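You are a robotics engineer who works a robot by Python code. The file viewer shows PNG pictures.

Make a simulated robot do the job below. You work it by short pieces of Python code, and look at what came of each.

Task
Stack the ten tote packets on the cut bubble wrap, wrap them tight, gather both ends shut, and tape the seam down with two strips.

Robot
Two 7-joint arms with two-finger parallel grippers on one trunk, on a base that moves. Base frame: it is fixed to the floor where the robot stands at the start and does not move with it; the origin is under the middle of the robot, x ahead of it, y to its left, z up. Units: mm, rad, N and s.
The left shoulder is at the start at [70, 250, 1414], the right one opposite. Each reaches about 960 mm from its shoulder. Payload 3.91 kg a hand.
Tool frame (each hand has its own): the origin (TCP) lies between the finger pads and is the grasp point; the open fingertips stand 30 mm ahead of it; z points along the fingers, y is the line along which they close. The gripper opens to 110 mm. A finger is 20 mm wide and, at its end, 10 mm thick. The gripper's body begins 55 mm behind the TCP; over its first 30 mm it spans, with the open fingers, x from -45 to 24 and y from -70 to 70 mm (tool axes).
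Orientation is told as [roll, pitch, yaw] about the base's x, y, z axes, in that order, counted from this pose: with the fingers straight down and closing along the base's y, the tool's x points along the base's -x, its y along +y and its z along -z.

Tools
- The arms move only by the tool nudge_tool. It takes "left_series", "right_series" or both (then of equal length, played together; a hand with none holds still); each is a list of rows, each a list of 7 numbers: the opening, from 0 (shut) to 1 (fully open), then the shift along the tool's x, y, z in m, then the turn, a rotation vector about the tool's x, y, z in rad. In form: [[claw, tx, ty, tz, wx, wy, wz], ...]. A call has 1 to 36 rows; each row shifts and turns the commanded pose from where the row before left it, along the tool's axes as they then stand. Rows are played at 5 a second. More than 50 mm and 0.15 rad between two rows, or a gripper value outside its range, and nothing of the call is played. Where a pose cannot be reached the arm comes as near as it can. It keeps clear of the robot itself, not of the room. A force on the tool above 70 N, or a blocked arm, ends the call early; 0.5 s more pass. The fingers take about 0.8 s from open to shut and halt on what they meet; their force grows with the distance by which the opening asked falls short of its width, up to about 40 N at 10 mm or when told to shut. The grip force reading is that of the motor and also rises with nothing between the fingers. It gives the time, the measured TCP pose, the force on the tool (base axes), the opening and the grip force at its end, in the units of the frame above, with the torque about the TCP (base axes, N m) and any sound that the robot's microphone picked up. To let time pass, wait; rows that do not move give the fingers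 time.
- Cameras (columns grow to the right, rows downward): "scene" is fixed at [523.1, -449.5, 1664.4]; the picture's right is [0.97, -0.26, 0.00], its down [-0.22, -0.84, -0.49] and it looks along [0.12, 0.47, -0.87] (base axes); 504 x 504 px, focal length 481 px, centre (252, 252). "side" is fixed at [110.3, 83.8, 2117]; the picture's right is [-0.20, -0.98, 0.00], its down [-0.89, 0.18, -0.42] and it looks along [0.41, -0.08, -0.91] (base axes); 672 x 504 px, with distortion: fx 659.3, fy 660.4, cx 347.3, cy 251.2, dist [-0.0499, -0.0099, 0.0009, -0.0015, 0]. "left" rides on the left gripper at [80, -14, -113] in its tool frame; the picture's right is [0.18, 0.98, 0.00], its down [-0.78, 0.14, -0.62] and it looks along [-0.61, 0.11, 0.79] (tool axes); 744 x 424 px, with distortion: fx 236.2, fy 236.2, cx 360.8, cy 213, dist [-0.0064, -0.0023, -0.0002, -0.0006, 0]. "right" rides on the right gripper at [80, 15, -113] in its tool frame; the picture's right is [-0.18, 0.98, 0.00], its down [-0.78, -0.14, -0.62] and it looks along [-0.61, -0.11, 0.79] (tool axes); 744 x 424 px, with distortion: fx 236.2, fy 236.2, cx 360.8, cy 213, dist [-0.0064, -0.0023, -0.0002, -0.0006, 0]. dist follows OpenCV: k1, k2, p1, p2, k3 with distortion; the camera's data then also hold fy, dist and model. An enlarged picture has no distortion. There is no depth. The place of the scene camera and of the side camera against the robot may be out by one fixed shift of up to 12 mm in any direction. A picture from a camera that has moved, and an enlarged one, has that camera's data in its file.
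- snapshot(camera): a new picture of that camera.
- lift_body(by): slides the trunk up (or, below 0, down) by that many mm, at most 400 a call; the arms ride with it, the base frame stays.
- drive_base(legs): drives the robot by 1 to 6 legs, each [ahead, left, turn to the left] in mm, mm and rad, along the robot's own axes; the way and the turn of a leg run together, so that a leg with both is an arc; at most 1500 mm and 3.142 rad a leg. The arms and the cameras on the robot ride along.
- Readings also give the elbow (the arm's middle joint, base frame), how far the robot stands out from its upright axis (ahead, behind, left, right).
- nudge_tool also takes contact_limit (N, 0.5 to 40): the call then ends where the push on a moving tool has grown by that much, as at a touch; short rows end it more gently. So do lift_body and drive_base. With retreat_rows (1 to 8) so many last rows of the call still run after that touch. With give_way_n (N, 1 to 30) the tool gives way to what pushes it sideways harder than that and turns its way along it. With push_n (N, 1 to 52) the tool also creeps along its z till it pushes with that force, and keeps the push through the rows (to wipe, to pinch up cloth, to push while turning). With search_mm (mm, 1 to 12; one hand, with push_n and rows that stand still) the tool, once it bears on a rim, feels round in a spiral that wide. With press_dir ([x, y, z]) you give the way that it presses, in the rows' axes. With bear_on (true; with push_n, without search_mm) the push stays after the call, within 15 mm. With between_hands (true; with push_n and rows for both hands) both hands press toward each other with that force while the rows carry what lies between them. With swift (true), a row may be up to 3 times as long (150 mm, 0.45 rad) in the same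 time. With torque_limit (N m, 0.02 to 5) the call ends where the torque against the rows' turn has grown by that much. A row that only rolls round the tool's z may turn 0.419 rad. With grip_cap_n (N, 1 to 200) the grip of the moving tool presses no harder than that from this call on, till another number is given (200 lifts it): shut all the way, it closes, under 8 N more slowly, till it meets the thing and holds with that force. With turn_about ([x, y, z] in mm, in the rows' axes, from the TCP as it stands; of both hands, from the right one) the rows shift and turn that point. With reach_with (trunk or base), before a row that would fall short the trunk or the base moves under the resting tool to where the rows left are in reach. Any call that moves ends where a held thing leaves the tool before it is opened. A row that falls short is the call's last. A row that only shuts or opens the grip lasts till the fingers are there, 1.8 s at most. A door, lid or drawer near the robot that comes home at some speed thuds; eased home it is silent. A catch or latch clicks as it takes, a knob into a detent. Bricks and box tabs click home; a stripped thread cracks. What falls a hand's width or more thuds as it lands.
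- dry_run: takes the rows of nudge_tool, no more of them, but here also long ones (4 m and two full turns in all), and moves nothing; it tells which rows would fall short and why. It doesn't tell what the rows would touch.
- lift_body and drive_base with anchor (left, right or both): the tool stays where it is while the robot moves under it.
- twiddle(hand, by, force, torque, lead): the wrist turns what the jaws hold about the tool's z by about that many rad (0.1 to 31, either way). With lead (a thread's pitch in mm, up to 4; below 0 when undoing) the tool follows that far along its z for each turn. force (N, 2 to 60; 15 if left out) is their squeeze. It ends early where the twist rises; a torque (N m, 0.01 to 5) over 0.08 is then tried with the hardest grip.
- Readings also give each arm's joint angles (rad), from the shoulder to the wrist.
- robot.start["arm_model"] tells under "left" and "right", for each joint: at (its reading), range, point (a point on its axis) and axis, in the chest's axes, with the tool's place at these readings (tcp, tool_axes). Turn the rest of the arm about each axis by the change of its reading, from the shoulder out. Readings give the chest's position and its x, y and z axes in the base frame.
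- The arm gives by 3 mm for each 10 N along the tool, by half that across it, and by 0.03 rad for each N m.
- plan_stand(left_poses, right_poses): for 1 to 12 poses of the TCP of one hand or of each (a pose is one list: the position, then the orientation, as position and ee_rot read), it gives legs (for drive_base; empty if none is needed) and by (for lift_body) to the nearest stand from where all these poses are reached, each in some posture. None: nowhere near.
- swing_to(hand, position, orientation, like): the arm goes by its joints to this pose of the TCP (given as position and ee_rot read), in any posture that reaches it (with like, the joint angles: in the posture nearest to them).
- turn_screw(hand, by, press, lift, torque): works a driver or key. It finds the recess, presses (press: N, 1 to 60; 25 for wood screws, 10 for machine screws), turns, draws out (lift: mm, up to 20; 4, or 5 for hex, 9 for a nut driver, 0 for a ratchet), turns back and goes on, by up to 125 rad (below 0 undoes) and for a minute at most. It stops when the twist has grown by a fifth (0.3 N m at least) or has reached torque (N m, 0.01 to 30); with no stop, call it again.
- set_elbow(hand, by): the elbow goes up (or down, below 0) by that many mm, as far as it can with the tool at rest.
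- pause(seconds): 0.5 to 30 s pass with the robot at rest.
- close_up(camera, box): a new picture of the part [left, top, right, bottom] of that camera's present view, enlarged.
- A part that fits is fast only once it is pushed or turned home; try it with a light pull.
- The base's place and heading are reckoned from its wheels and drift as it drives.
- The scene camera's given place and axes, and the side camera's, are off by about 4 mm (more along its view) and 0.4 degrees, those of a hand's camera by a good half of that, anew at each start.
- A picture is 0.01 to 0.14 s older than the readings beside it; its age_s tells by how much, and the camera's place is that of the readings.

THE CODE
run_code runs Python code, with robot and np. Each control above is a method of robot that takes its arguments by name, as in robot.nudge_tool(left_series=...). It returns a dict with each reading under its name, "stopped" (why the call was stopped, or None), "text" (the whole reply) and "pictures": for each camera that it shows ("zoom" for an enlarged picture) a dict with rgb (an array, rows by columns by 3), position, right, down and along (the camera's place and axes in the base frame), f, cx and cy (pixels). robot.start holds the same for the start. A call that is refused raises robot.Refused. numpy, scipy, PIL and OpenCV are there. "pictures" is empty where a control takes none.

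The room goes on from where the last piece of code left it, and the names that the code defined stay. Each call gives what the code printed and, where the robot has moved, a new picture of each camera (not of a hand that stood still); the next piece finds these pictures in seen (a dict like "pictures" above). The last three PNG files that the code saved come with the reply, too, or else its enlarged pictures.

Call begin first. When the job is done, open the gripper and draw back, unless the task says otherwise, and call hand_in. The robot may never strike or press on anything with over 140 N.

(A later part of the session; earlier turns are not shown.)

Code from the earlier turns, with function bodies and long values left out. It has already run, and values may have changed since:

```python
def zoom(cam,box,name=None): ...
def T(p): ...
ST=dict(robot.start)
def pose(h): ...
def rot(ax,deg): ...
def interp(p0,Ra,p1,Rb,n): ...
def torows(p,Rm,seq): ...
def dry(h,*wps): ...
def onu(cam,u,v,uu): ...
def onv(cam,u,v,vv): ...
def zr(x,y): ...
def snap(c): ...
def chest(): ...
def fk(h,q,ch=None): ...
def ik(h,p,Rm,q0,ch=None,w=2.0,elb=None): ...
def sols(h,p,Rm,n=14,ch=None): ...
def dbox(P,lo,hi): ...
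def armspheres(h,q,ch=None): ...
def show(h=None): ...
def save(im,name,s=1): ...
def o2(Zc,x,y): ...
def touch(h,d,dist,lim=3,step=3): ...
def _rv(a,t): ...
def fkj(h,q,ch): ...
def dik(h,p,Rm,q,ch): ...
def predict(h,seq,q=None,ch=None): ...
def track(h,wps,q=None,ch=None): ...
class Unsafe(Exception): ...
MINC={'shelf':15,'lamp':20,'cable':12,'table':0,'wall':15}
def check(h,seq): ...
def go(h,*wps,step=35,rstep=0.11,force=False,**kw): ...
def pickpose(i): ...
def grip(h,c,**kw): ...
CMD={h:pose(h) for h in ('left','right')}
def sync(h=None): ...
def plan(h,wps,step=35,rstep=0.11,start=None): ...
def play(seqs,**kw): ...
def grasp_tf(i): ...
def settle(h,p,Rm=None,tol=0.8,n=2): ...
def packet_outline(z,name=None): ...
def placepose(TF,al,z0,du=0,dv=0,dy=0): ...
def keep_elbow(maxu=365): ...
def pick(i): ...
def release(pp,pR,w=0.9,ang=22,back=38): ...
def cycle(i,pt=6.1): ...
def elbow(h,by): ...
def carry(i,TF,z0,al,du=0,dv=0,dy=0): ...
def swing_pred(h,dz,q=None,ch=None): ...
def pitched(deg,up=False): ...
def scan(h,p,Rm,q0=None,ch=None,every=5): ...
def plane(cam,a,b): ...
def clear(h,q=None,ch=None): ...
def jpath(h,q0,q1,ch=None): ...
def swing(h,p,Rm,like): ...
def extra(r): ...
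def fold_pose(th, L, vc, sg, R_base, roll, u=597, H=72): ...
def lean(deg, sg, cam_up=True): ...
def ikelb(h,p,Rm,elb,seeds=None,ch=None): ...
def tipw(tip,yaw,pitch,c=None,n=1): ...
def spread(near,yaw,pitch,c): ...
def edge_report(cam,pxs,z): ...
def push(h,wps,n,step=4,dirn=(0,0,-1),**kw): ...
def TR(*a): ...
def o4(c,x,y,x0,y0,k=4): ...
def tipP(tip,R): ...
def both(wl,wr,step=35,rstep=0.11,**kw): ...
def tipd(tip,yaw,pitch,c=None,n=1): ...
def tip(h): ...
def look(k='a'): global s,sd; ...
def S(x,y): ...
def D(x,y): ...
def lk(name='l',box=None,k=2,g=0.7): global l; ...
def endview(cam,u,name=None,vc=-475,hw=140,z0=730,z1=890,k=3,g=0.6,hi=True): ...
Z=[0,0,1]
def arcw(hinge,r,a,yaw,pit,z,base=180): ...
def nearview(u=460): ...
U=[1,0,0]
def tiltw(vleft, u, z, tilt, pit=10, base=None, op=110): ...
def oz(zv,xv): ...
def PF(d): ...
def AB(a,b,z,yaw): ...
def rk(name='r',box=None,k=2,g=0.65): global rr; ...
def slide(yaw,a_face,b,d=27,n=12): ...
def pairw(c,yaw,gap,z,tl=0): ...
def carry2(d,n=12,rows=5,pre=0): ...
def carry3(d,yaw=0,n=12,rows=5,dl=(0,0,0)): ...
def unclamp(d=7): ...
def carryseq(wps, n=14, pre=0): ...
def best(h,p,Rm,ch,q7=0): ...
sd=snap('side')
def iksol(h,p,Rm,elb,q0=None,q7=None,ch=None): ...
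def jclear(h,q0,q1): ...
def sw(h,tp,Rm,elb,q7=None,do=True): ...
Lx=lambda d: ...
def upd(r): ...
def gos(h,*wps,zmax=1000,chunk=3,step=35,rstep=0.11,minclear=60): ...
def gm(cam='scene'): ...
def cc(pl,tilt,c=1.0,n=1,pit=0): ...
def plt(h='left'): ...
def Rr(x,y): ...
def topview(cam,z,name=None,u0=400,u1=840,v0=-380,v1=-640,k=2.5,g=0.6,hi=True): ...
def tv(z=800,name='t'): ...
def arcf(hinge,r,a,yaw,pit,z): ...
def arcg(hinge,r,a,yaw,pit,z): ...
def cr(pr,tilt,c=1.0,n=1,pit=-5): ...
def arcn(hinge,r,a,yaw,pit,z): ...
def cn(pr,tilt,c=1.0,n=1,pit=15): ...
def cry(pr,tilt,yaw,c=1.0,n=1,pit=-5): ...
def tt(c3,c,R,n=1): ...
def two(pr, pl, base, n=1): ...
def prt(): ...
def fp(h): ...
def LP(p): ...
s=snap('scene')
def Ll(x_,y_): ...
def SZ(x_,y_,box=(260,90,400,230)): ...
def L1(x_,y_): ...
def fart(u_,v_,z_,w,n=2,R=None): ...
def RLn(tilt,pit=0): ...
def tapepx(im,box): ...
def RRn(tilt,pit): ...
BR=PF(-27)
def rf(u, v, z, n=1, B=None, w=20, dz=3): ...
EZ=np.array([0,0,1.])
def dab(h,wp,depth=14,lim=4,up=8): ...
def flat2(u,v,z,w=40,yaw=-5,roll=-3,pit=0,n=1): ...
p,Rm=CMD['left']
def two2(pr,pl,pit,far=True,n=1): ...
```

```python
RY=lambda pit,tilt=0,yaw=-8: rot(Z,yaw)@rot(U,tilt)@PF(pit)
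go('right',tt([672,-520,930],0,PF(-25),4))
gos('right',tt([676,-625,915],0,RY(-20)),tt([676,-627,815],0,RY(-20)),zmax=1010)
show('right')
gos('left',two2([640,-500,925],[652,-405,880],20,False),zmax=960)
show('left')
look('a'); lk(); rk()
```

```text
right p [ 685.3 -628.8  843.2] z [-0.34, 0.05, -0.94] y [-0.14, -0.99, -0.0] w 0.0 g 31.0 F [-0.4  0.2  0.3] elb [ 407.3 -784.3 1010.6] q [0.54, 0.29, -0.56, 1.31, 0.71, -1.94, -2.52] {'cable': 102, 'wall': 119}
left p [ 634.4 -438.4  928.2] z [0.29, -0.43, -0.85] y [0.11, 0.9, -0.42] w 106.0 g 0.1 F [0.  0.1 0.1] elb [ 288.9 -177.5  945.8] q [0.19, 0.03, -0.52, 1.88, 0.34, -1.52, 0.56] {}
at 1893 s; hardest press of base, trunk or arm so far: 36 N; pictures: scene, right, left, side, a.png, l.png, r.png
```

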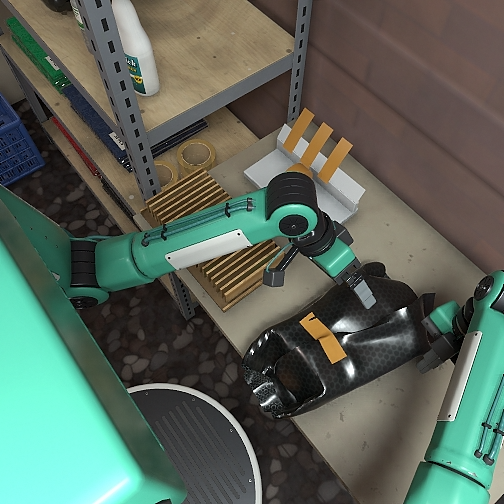

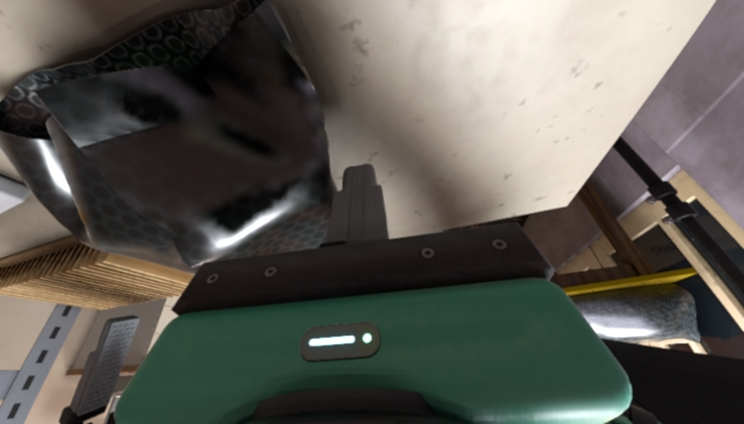

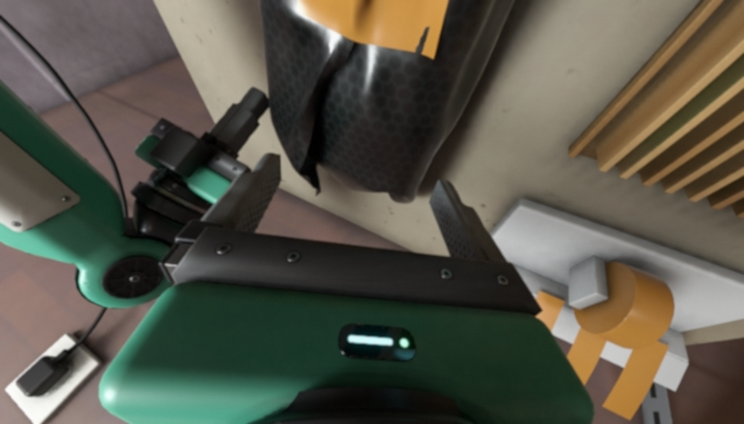

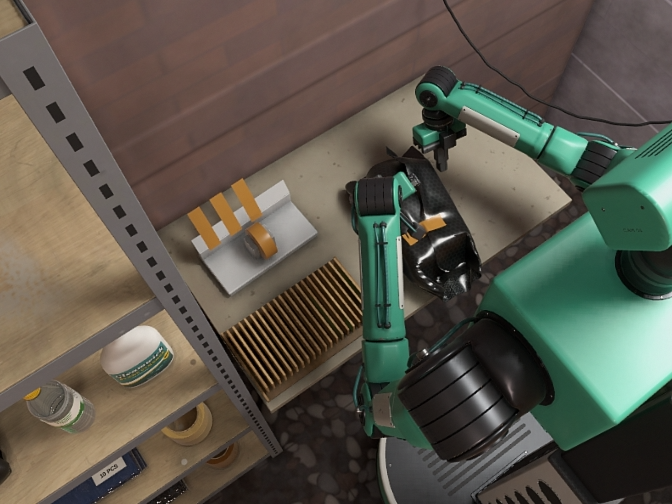

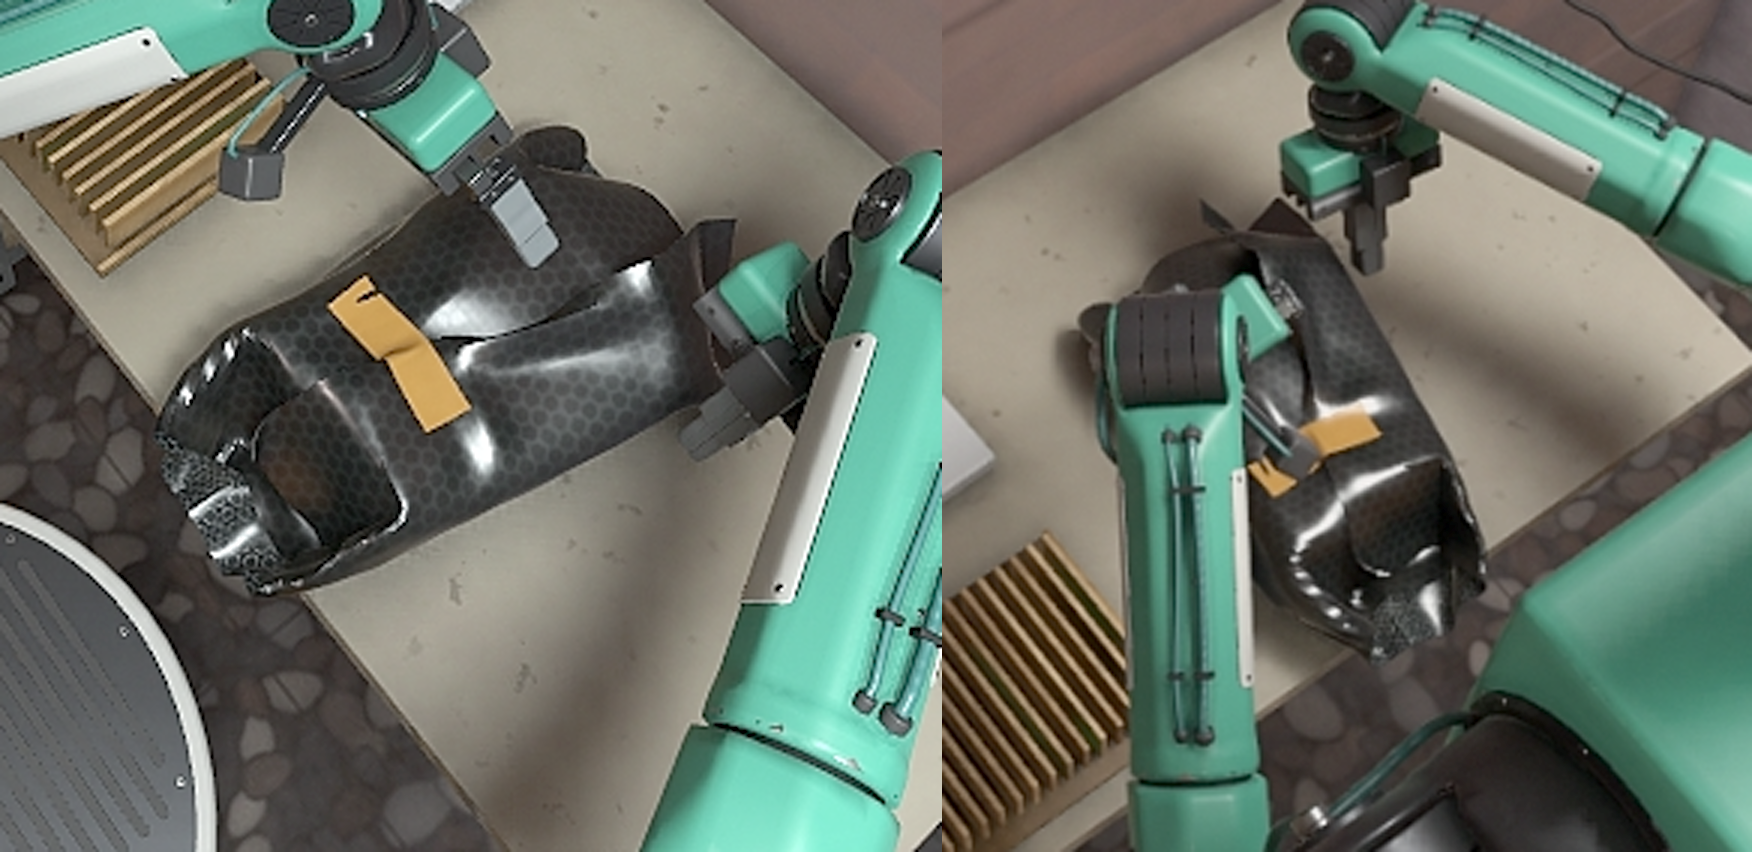

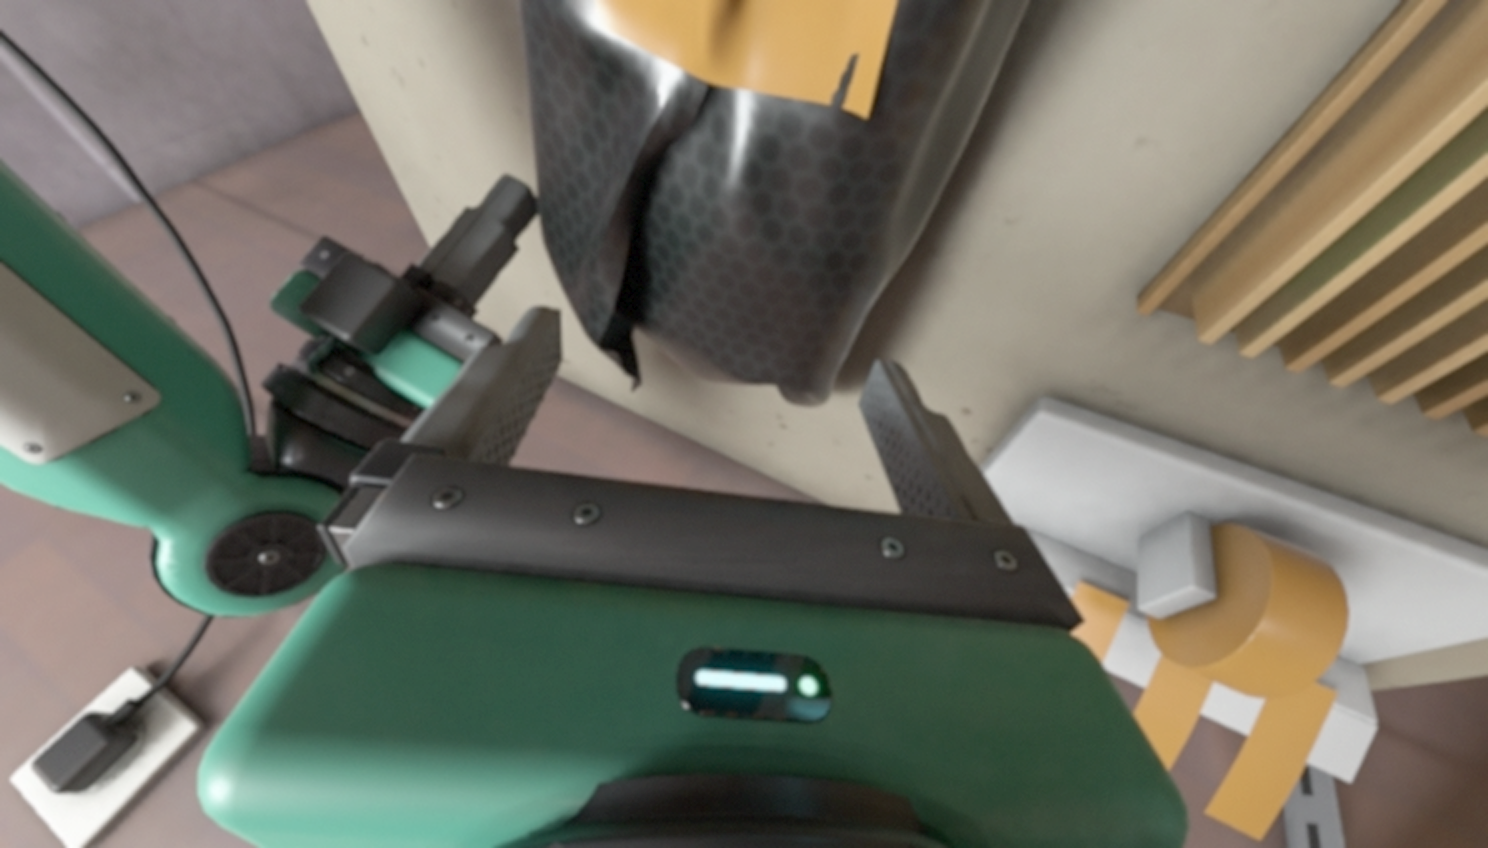

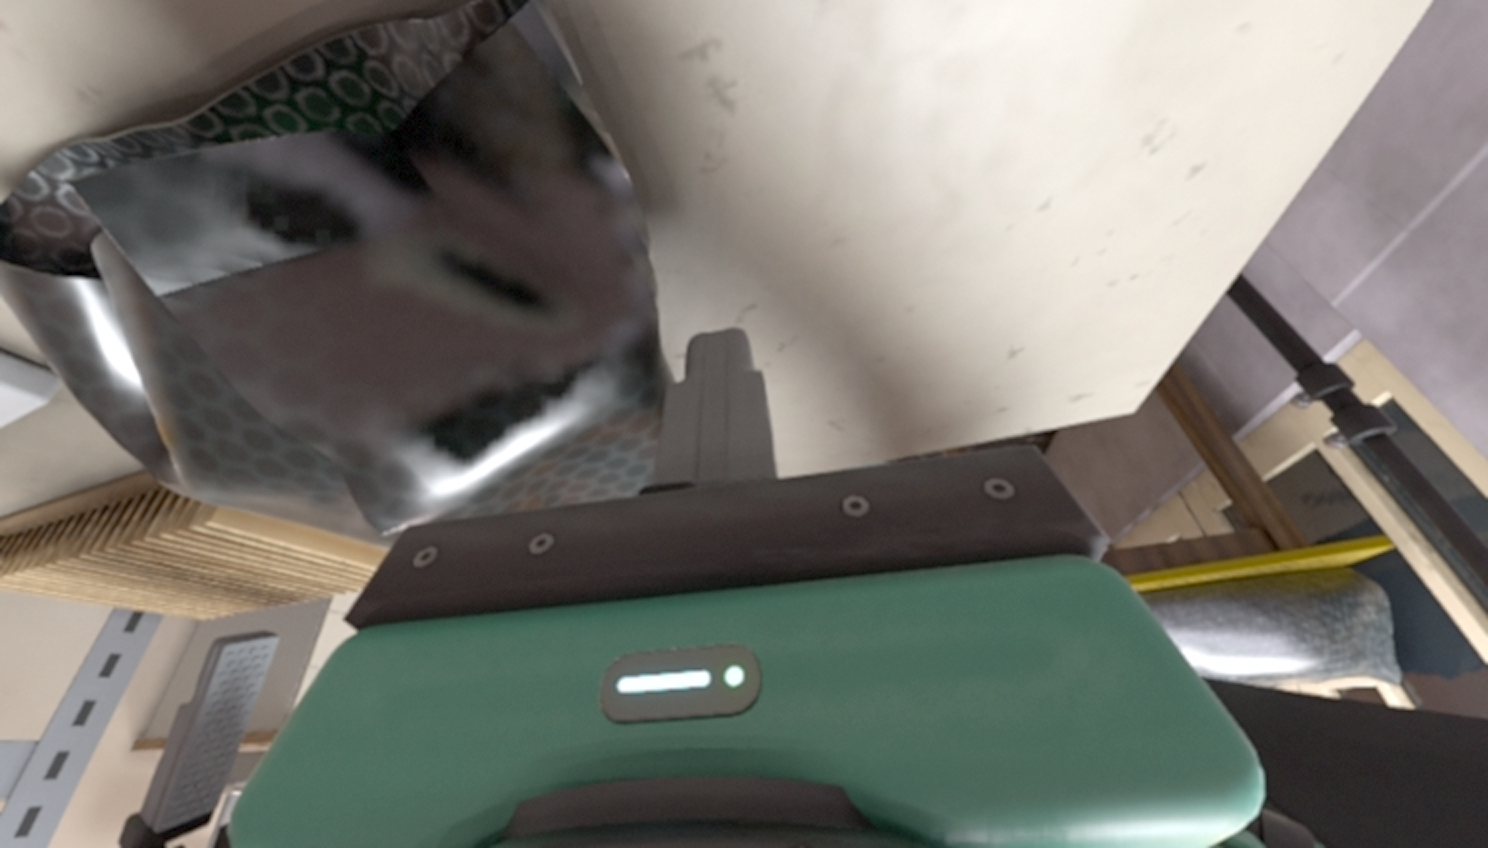

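```python
def lf(pl,tilt,w=106,pit=20,yaw=-8,n=1):
    # left hand by its left fingertip, leaning left by tilt
    d=rot(Z,yaw)@np.array([0,-np.cos(np.radians(tilt)),np.sin(np.radians(tilt))])*w
    return two2(np.array(pl)+d,pl,pit,False,n)
go('left',lf([655,-398,860],33),lf([655,-398,822],33),step=20)
both([lf([652,-424,822],33,n=6)],[tt([679,-598,820],0,RY(-20),6)],step=8)
show(); print(fp('left'),fp('right'))
look('a'); lk(); rk()
```

```text
left p [ 639.1 -451.3  872. ] z [0.27, -0.55, -0.79] y [0.11, 0.83, -0.54] w 106.0 g 0.1 F [-0.3  0.3 -0.6] elb [ 265.4 -179.4  940.3] q [0.13, 0.02, -0.47, 1.74, 0.46, -1.31, 0.46] {'table': 117}
right p [ 691.6 -600.1  846.7] z [-0.34, 0.05, -0.94] y [-0.14, -0.99, 0.0] w 0.0 g 31.2 F [-0.1 -0.8  0.4] elb [ 428.4 -793.4 1030.1] q [0.63, 0.32, -0.75, 1.28, 0.86, -1.87, -2.41] {'cable': 93, 'wall': 113}
(array([ 641.1, -512. ,  877.1]), array([ 653. , -423.8,  819.5])) (array([ 681.5, -598.7,  818.5]), array([ 681.5, -598.7,  818.5]))
at 1896 s; hardest press of base, trunk or arm so far: 36 N; pictures: scene, right, left, side, a.png, l.png, r.png
```

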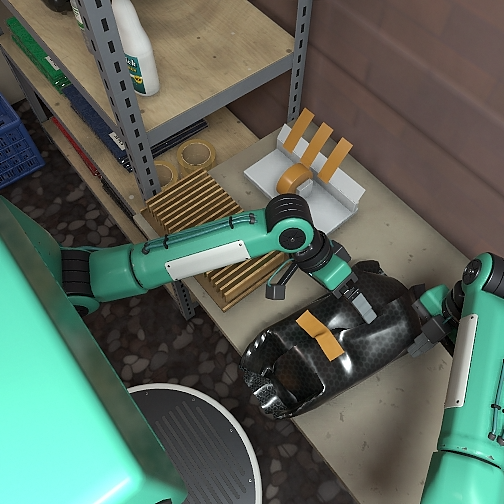

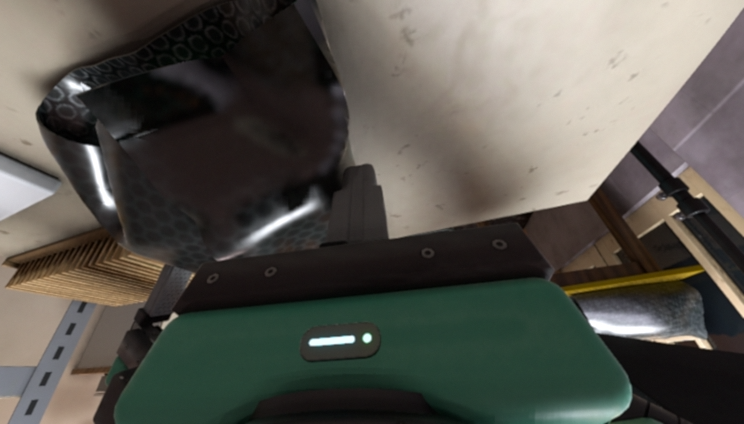

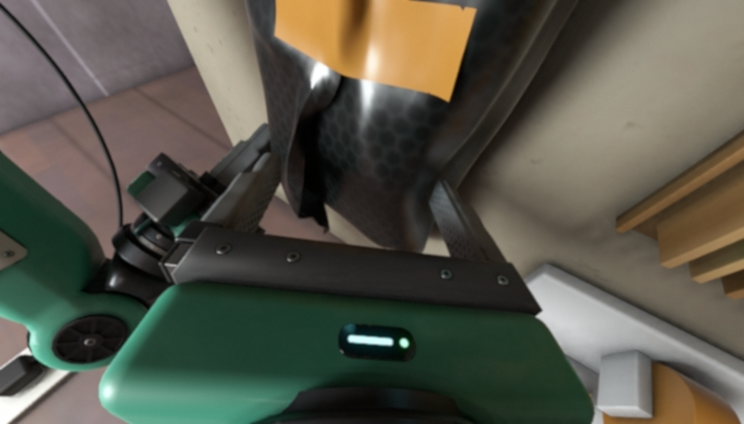

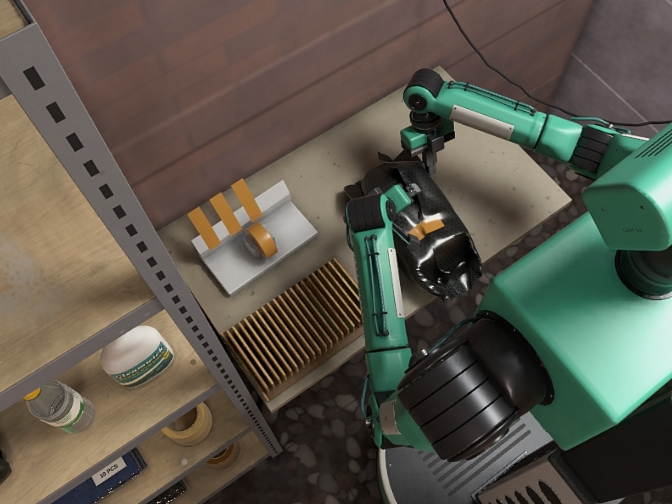

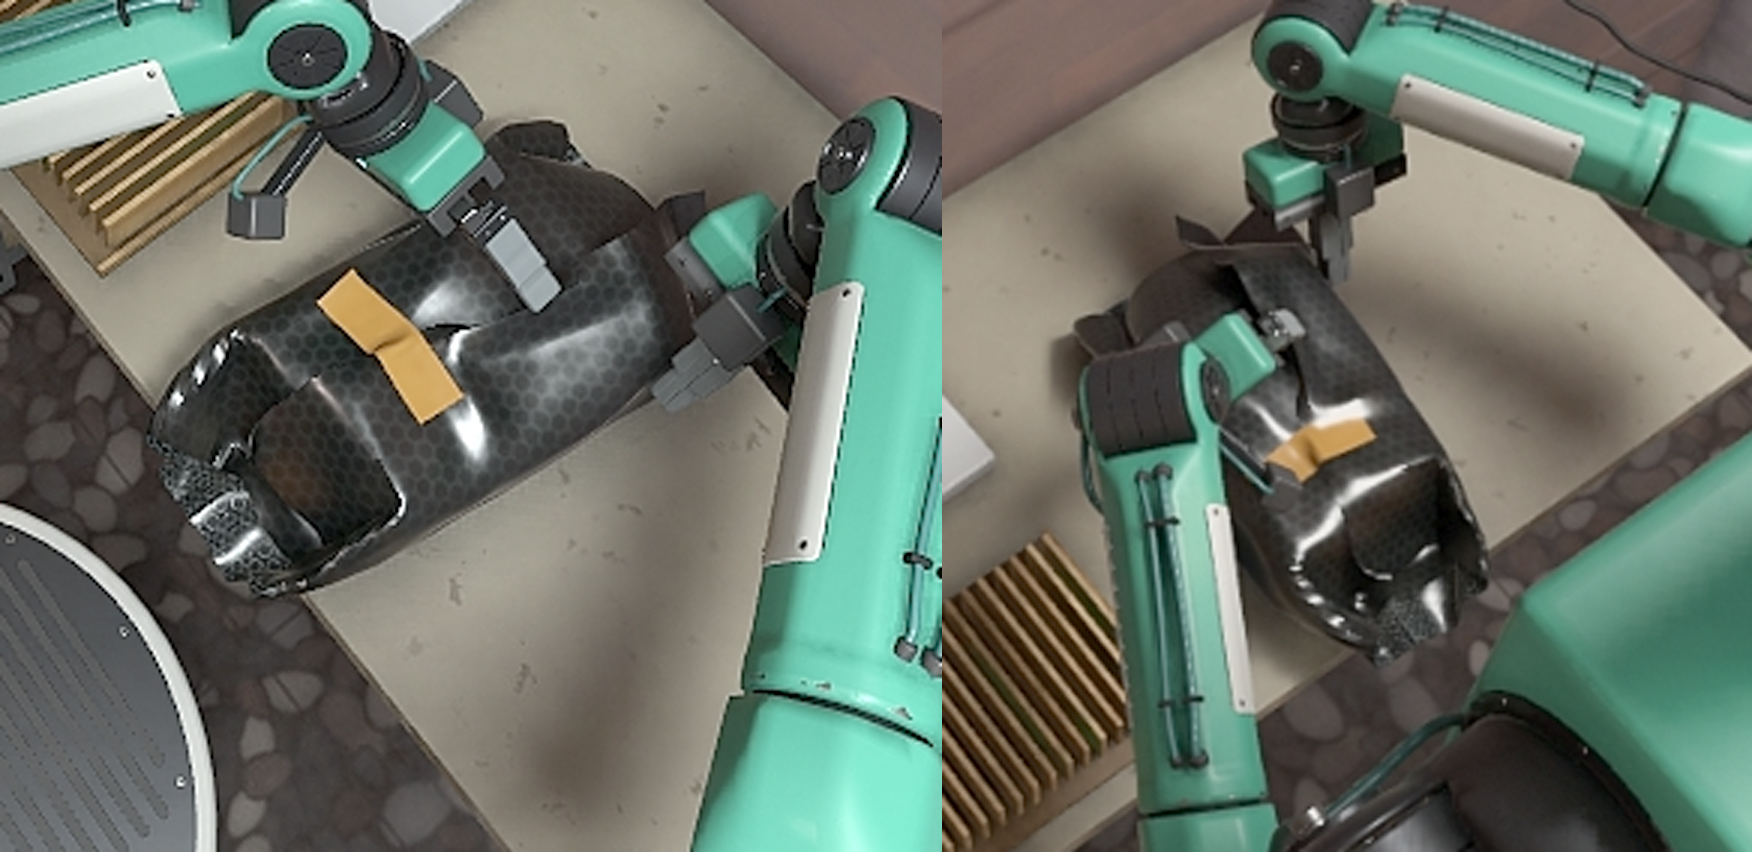

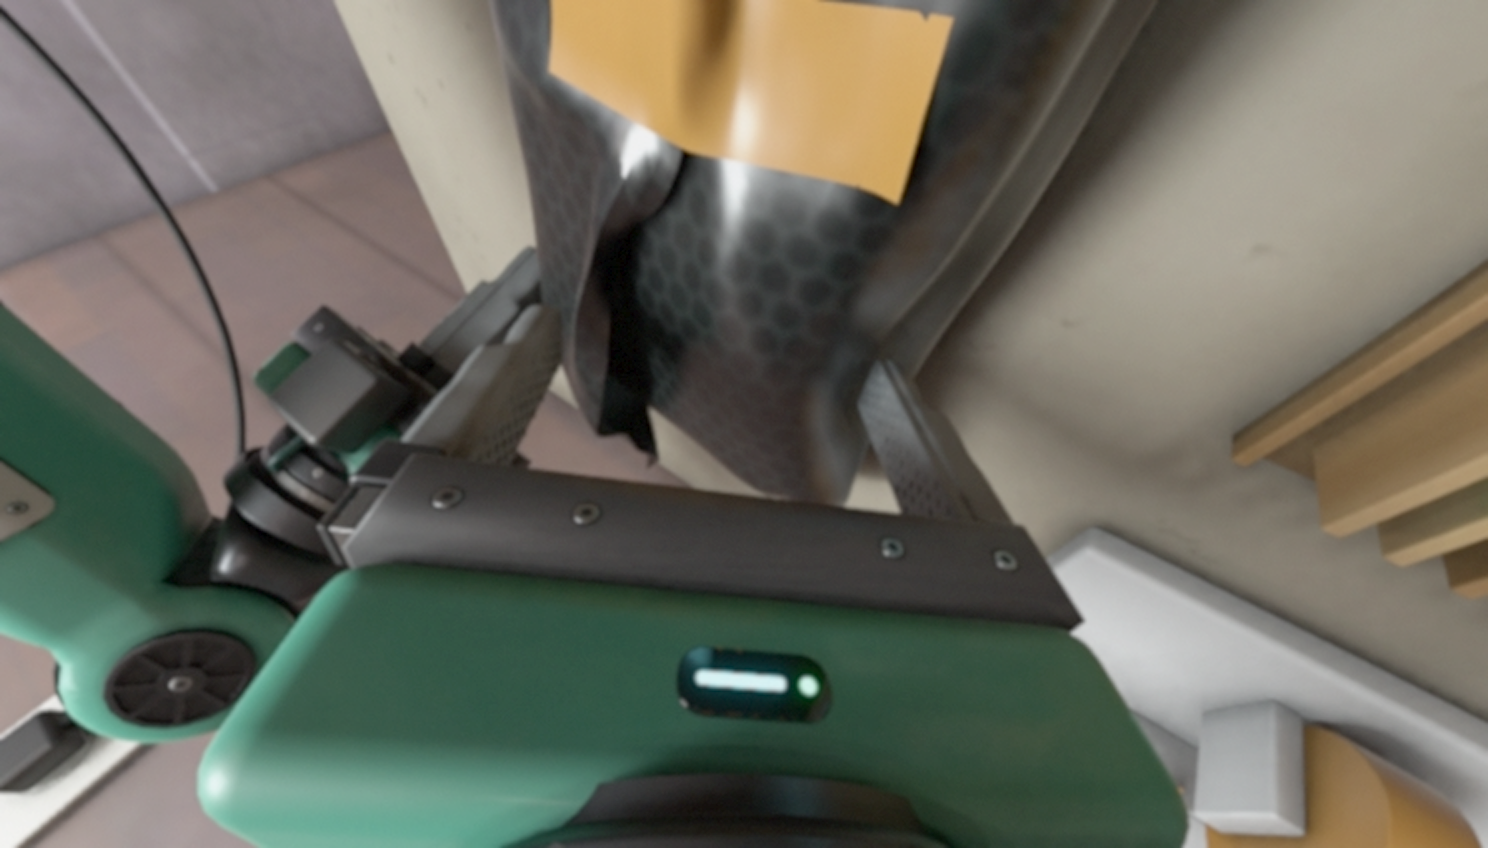

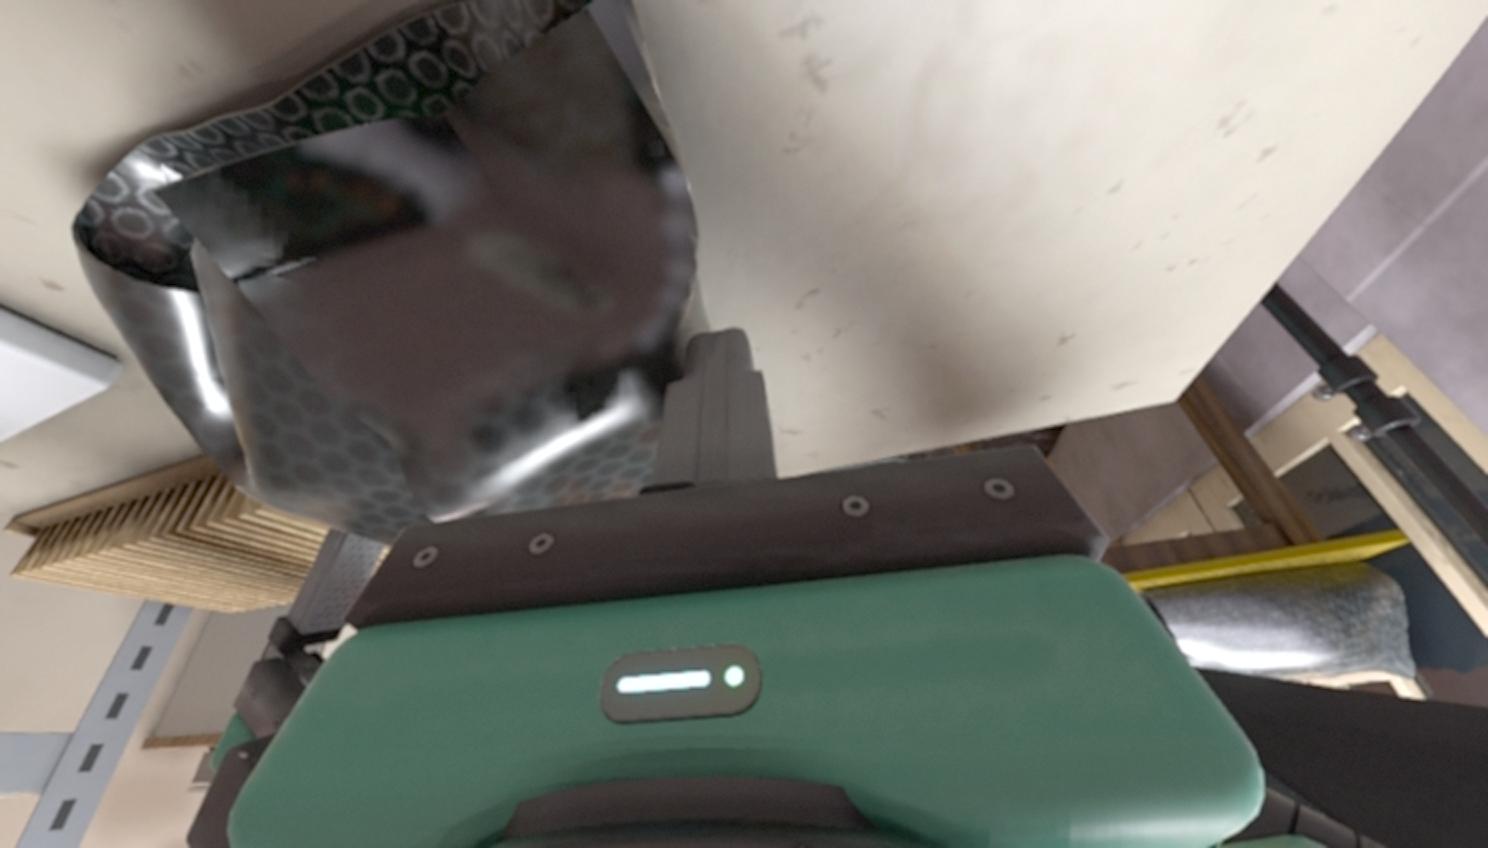

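```python
go('left',lf([652,-424,822],40,n=2))
both([lf([651,-432,823],40,n=4)],[tt([680,-591,820],0,RY(-20),4)],step=8)
print(fp('left'),fp('right'),T(ST['left_force']),T(ST['right_force']))
both([lf([651,-435,823],40,n=2)],[tt([680,-588,820],0,RY(-20),2)],step=8)
r=upd(robot.pause(seconds=0.5))
print(fp('left'),fp('right'),T(ST['left_force']),T(ST['right_force']))
look('a'); lk(); rk()
```

```text
(array([ 639.6, -511.2,  891.6]), array([ 650.6, -430.5,  823. ])) (array([ 681.6, -591.4,  821.2]), array([ 681.6, -591.4,  821.2])) [-0.1  1.9  0.9] [-0.2 -1.9  0.2]
(array([ 640.3, -514.3,  890.2]), array([ 652. , -432.6,  822.4])) (array([ 680.7, -589.2,  820.9]), array([ 680.7, -589.2,  820.9])) [-0.9  5.5 -0.3] [-0.1 -5.2  0.4]
at 1900 s; hardest press of base, trunk or arm so far: 36 N; pictures: scene, right, left, side, a.png, l.png, r.png
```

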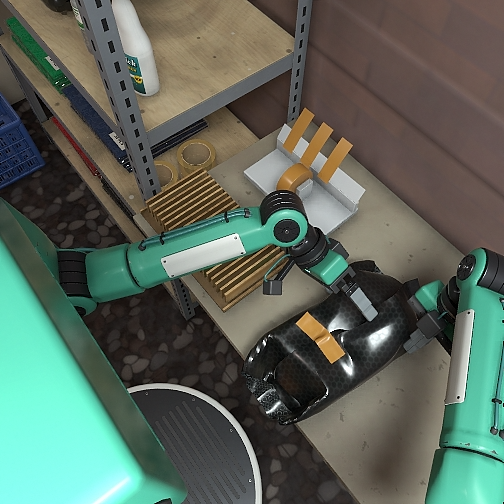

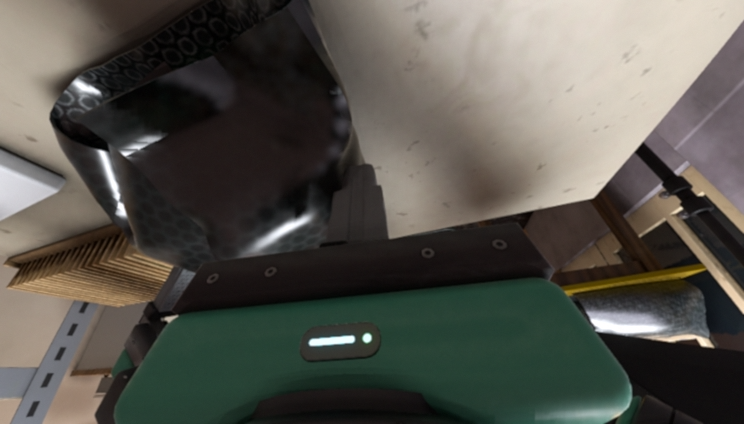

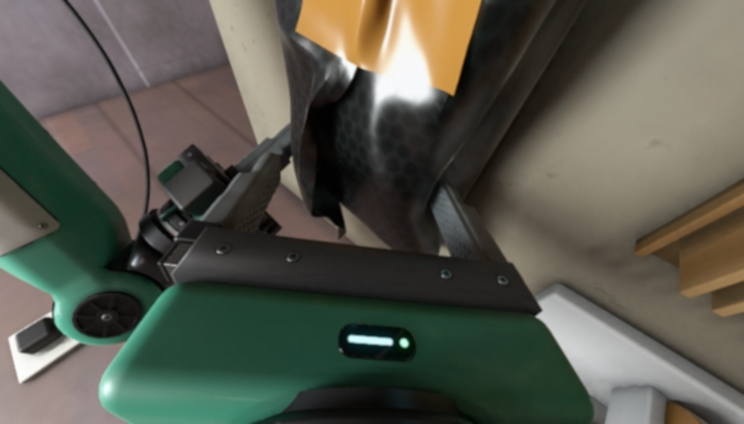

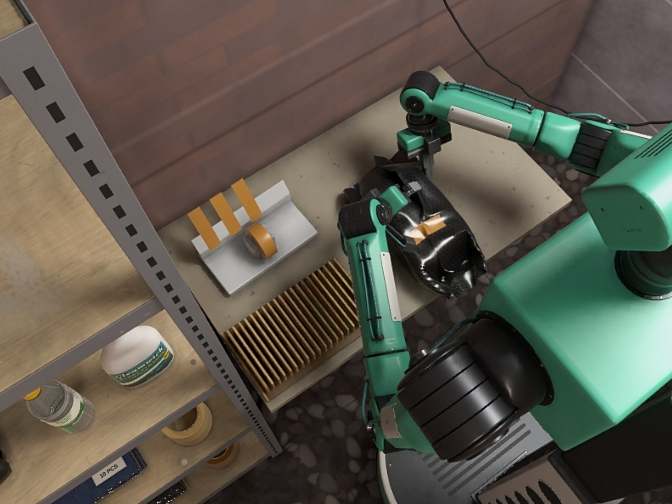

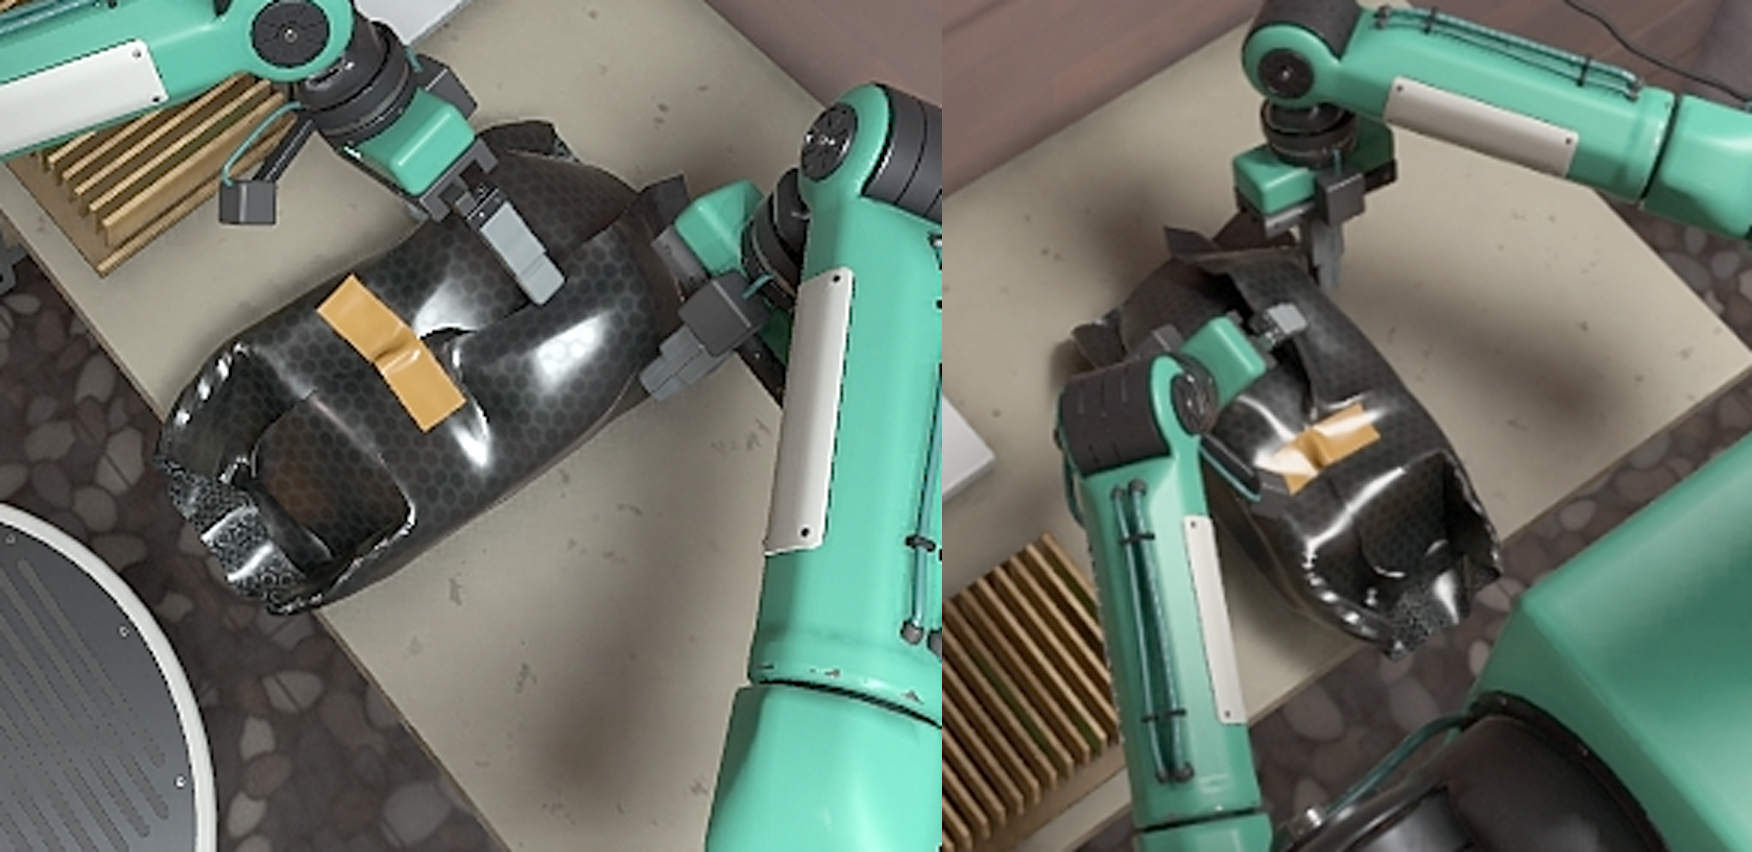

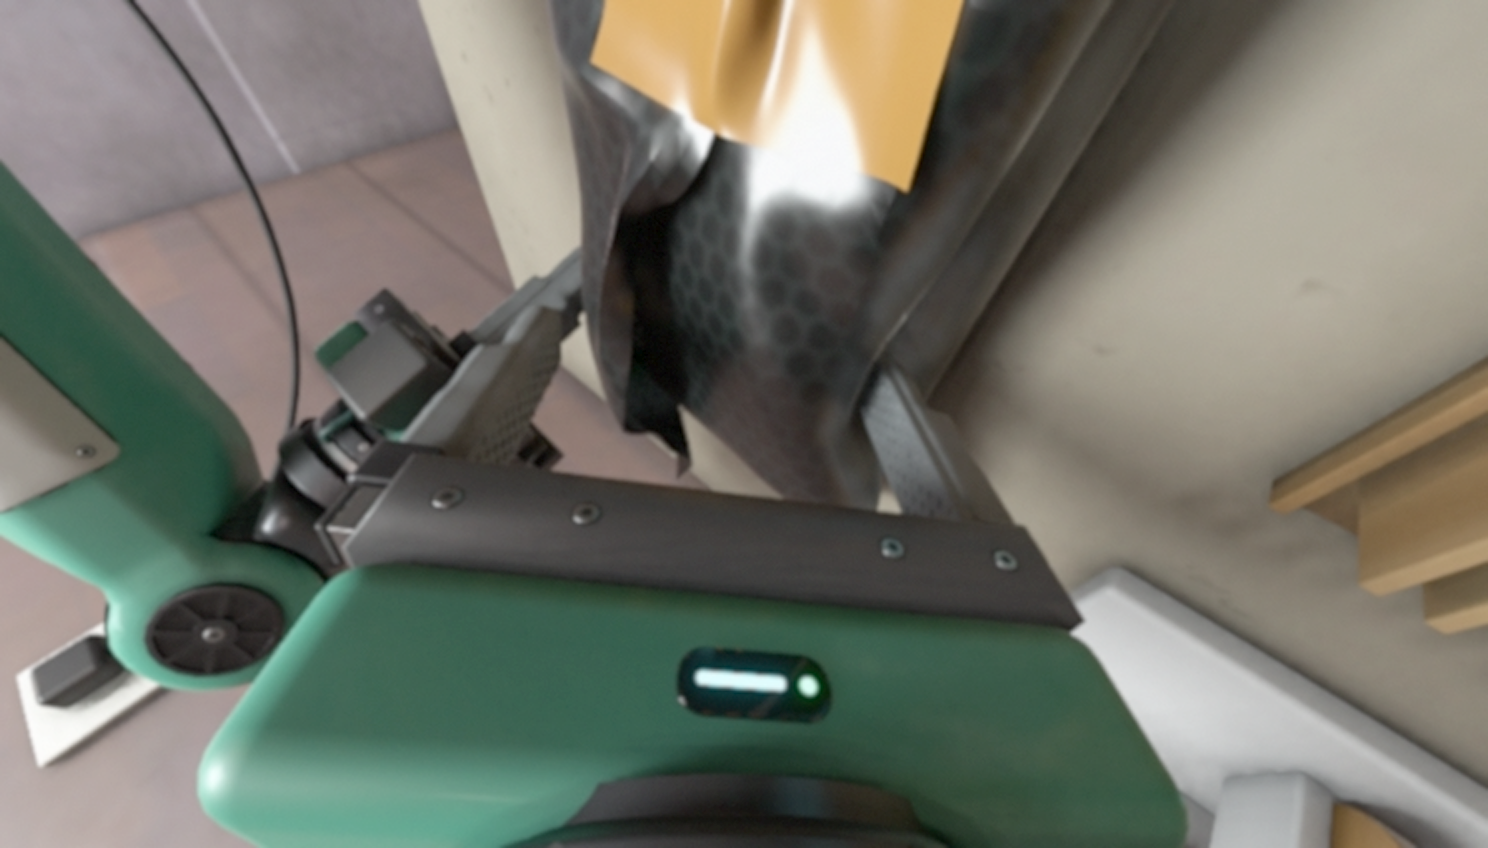

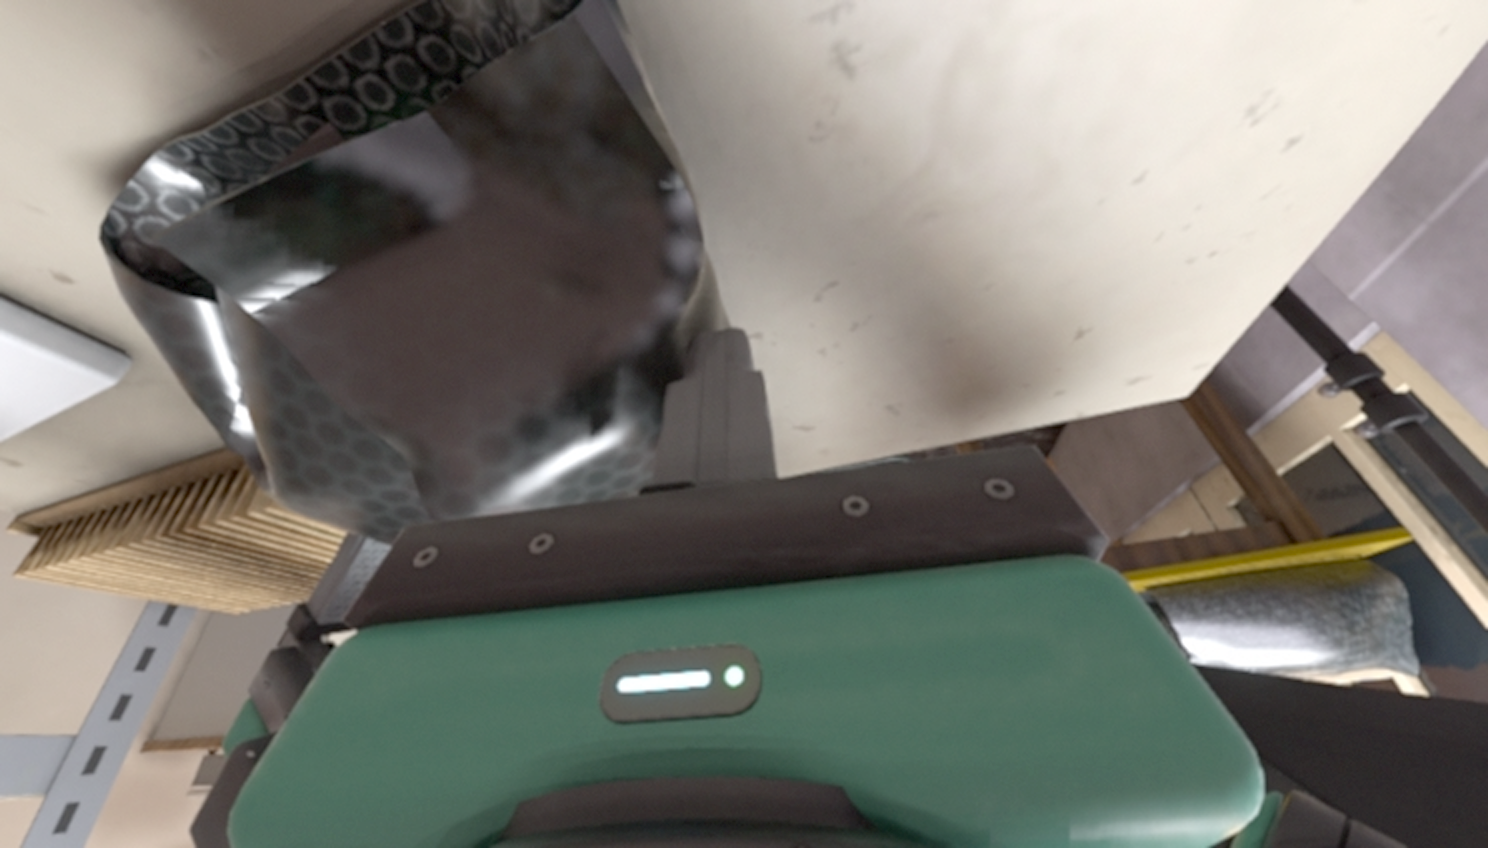

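```python
both([lf([652,-431,830],40,n=2),lf([652,-432,837],40,n=2)],[tt([680,-590.5,820],0,RY(-20),2)],step=8)
print(fp('left'),T(ST['left_force']),T(ST['right_force']))
go('left',lf([652,-437,841],40,n=2),lf([651,-445,841.5],38,n=2),step=8)
print(fp('left'),T(ST['left_force']),T(ST['right_force']))
go('left',lf([650,-456,841],35,n=3),step=8)
print(fp('left'),T(ST['left_force']),T(ST['right_force']))
look('a'); lk(); rk()
```

```text
(array([ 641. , -512.5,  903.6]), array([ 653. , -432.4,  835.5])) [-0.8  0.  -0.2] [0.5 0.2 0.5]
(array([ 640.3, -527.4,  906.7]), array([ 651.9, -444.1,  841.7])) [-0.   2.2  1.7] [-0.1 -3.  -0.4]
(array([ 638.1, -541.8,  903. ]), array([ 649.9, -455.3,  843.1])) [-1.5  2.6  3.8] [ 0.5 -4.1  0.1]
at 1904 s; hardest press of base, trunk or arm so far: 36 N; pictures: scene, left, side, a.png, l.png, r.png
```

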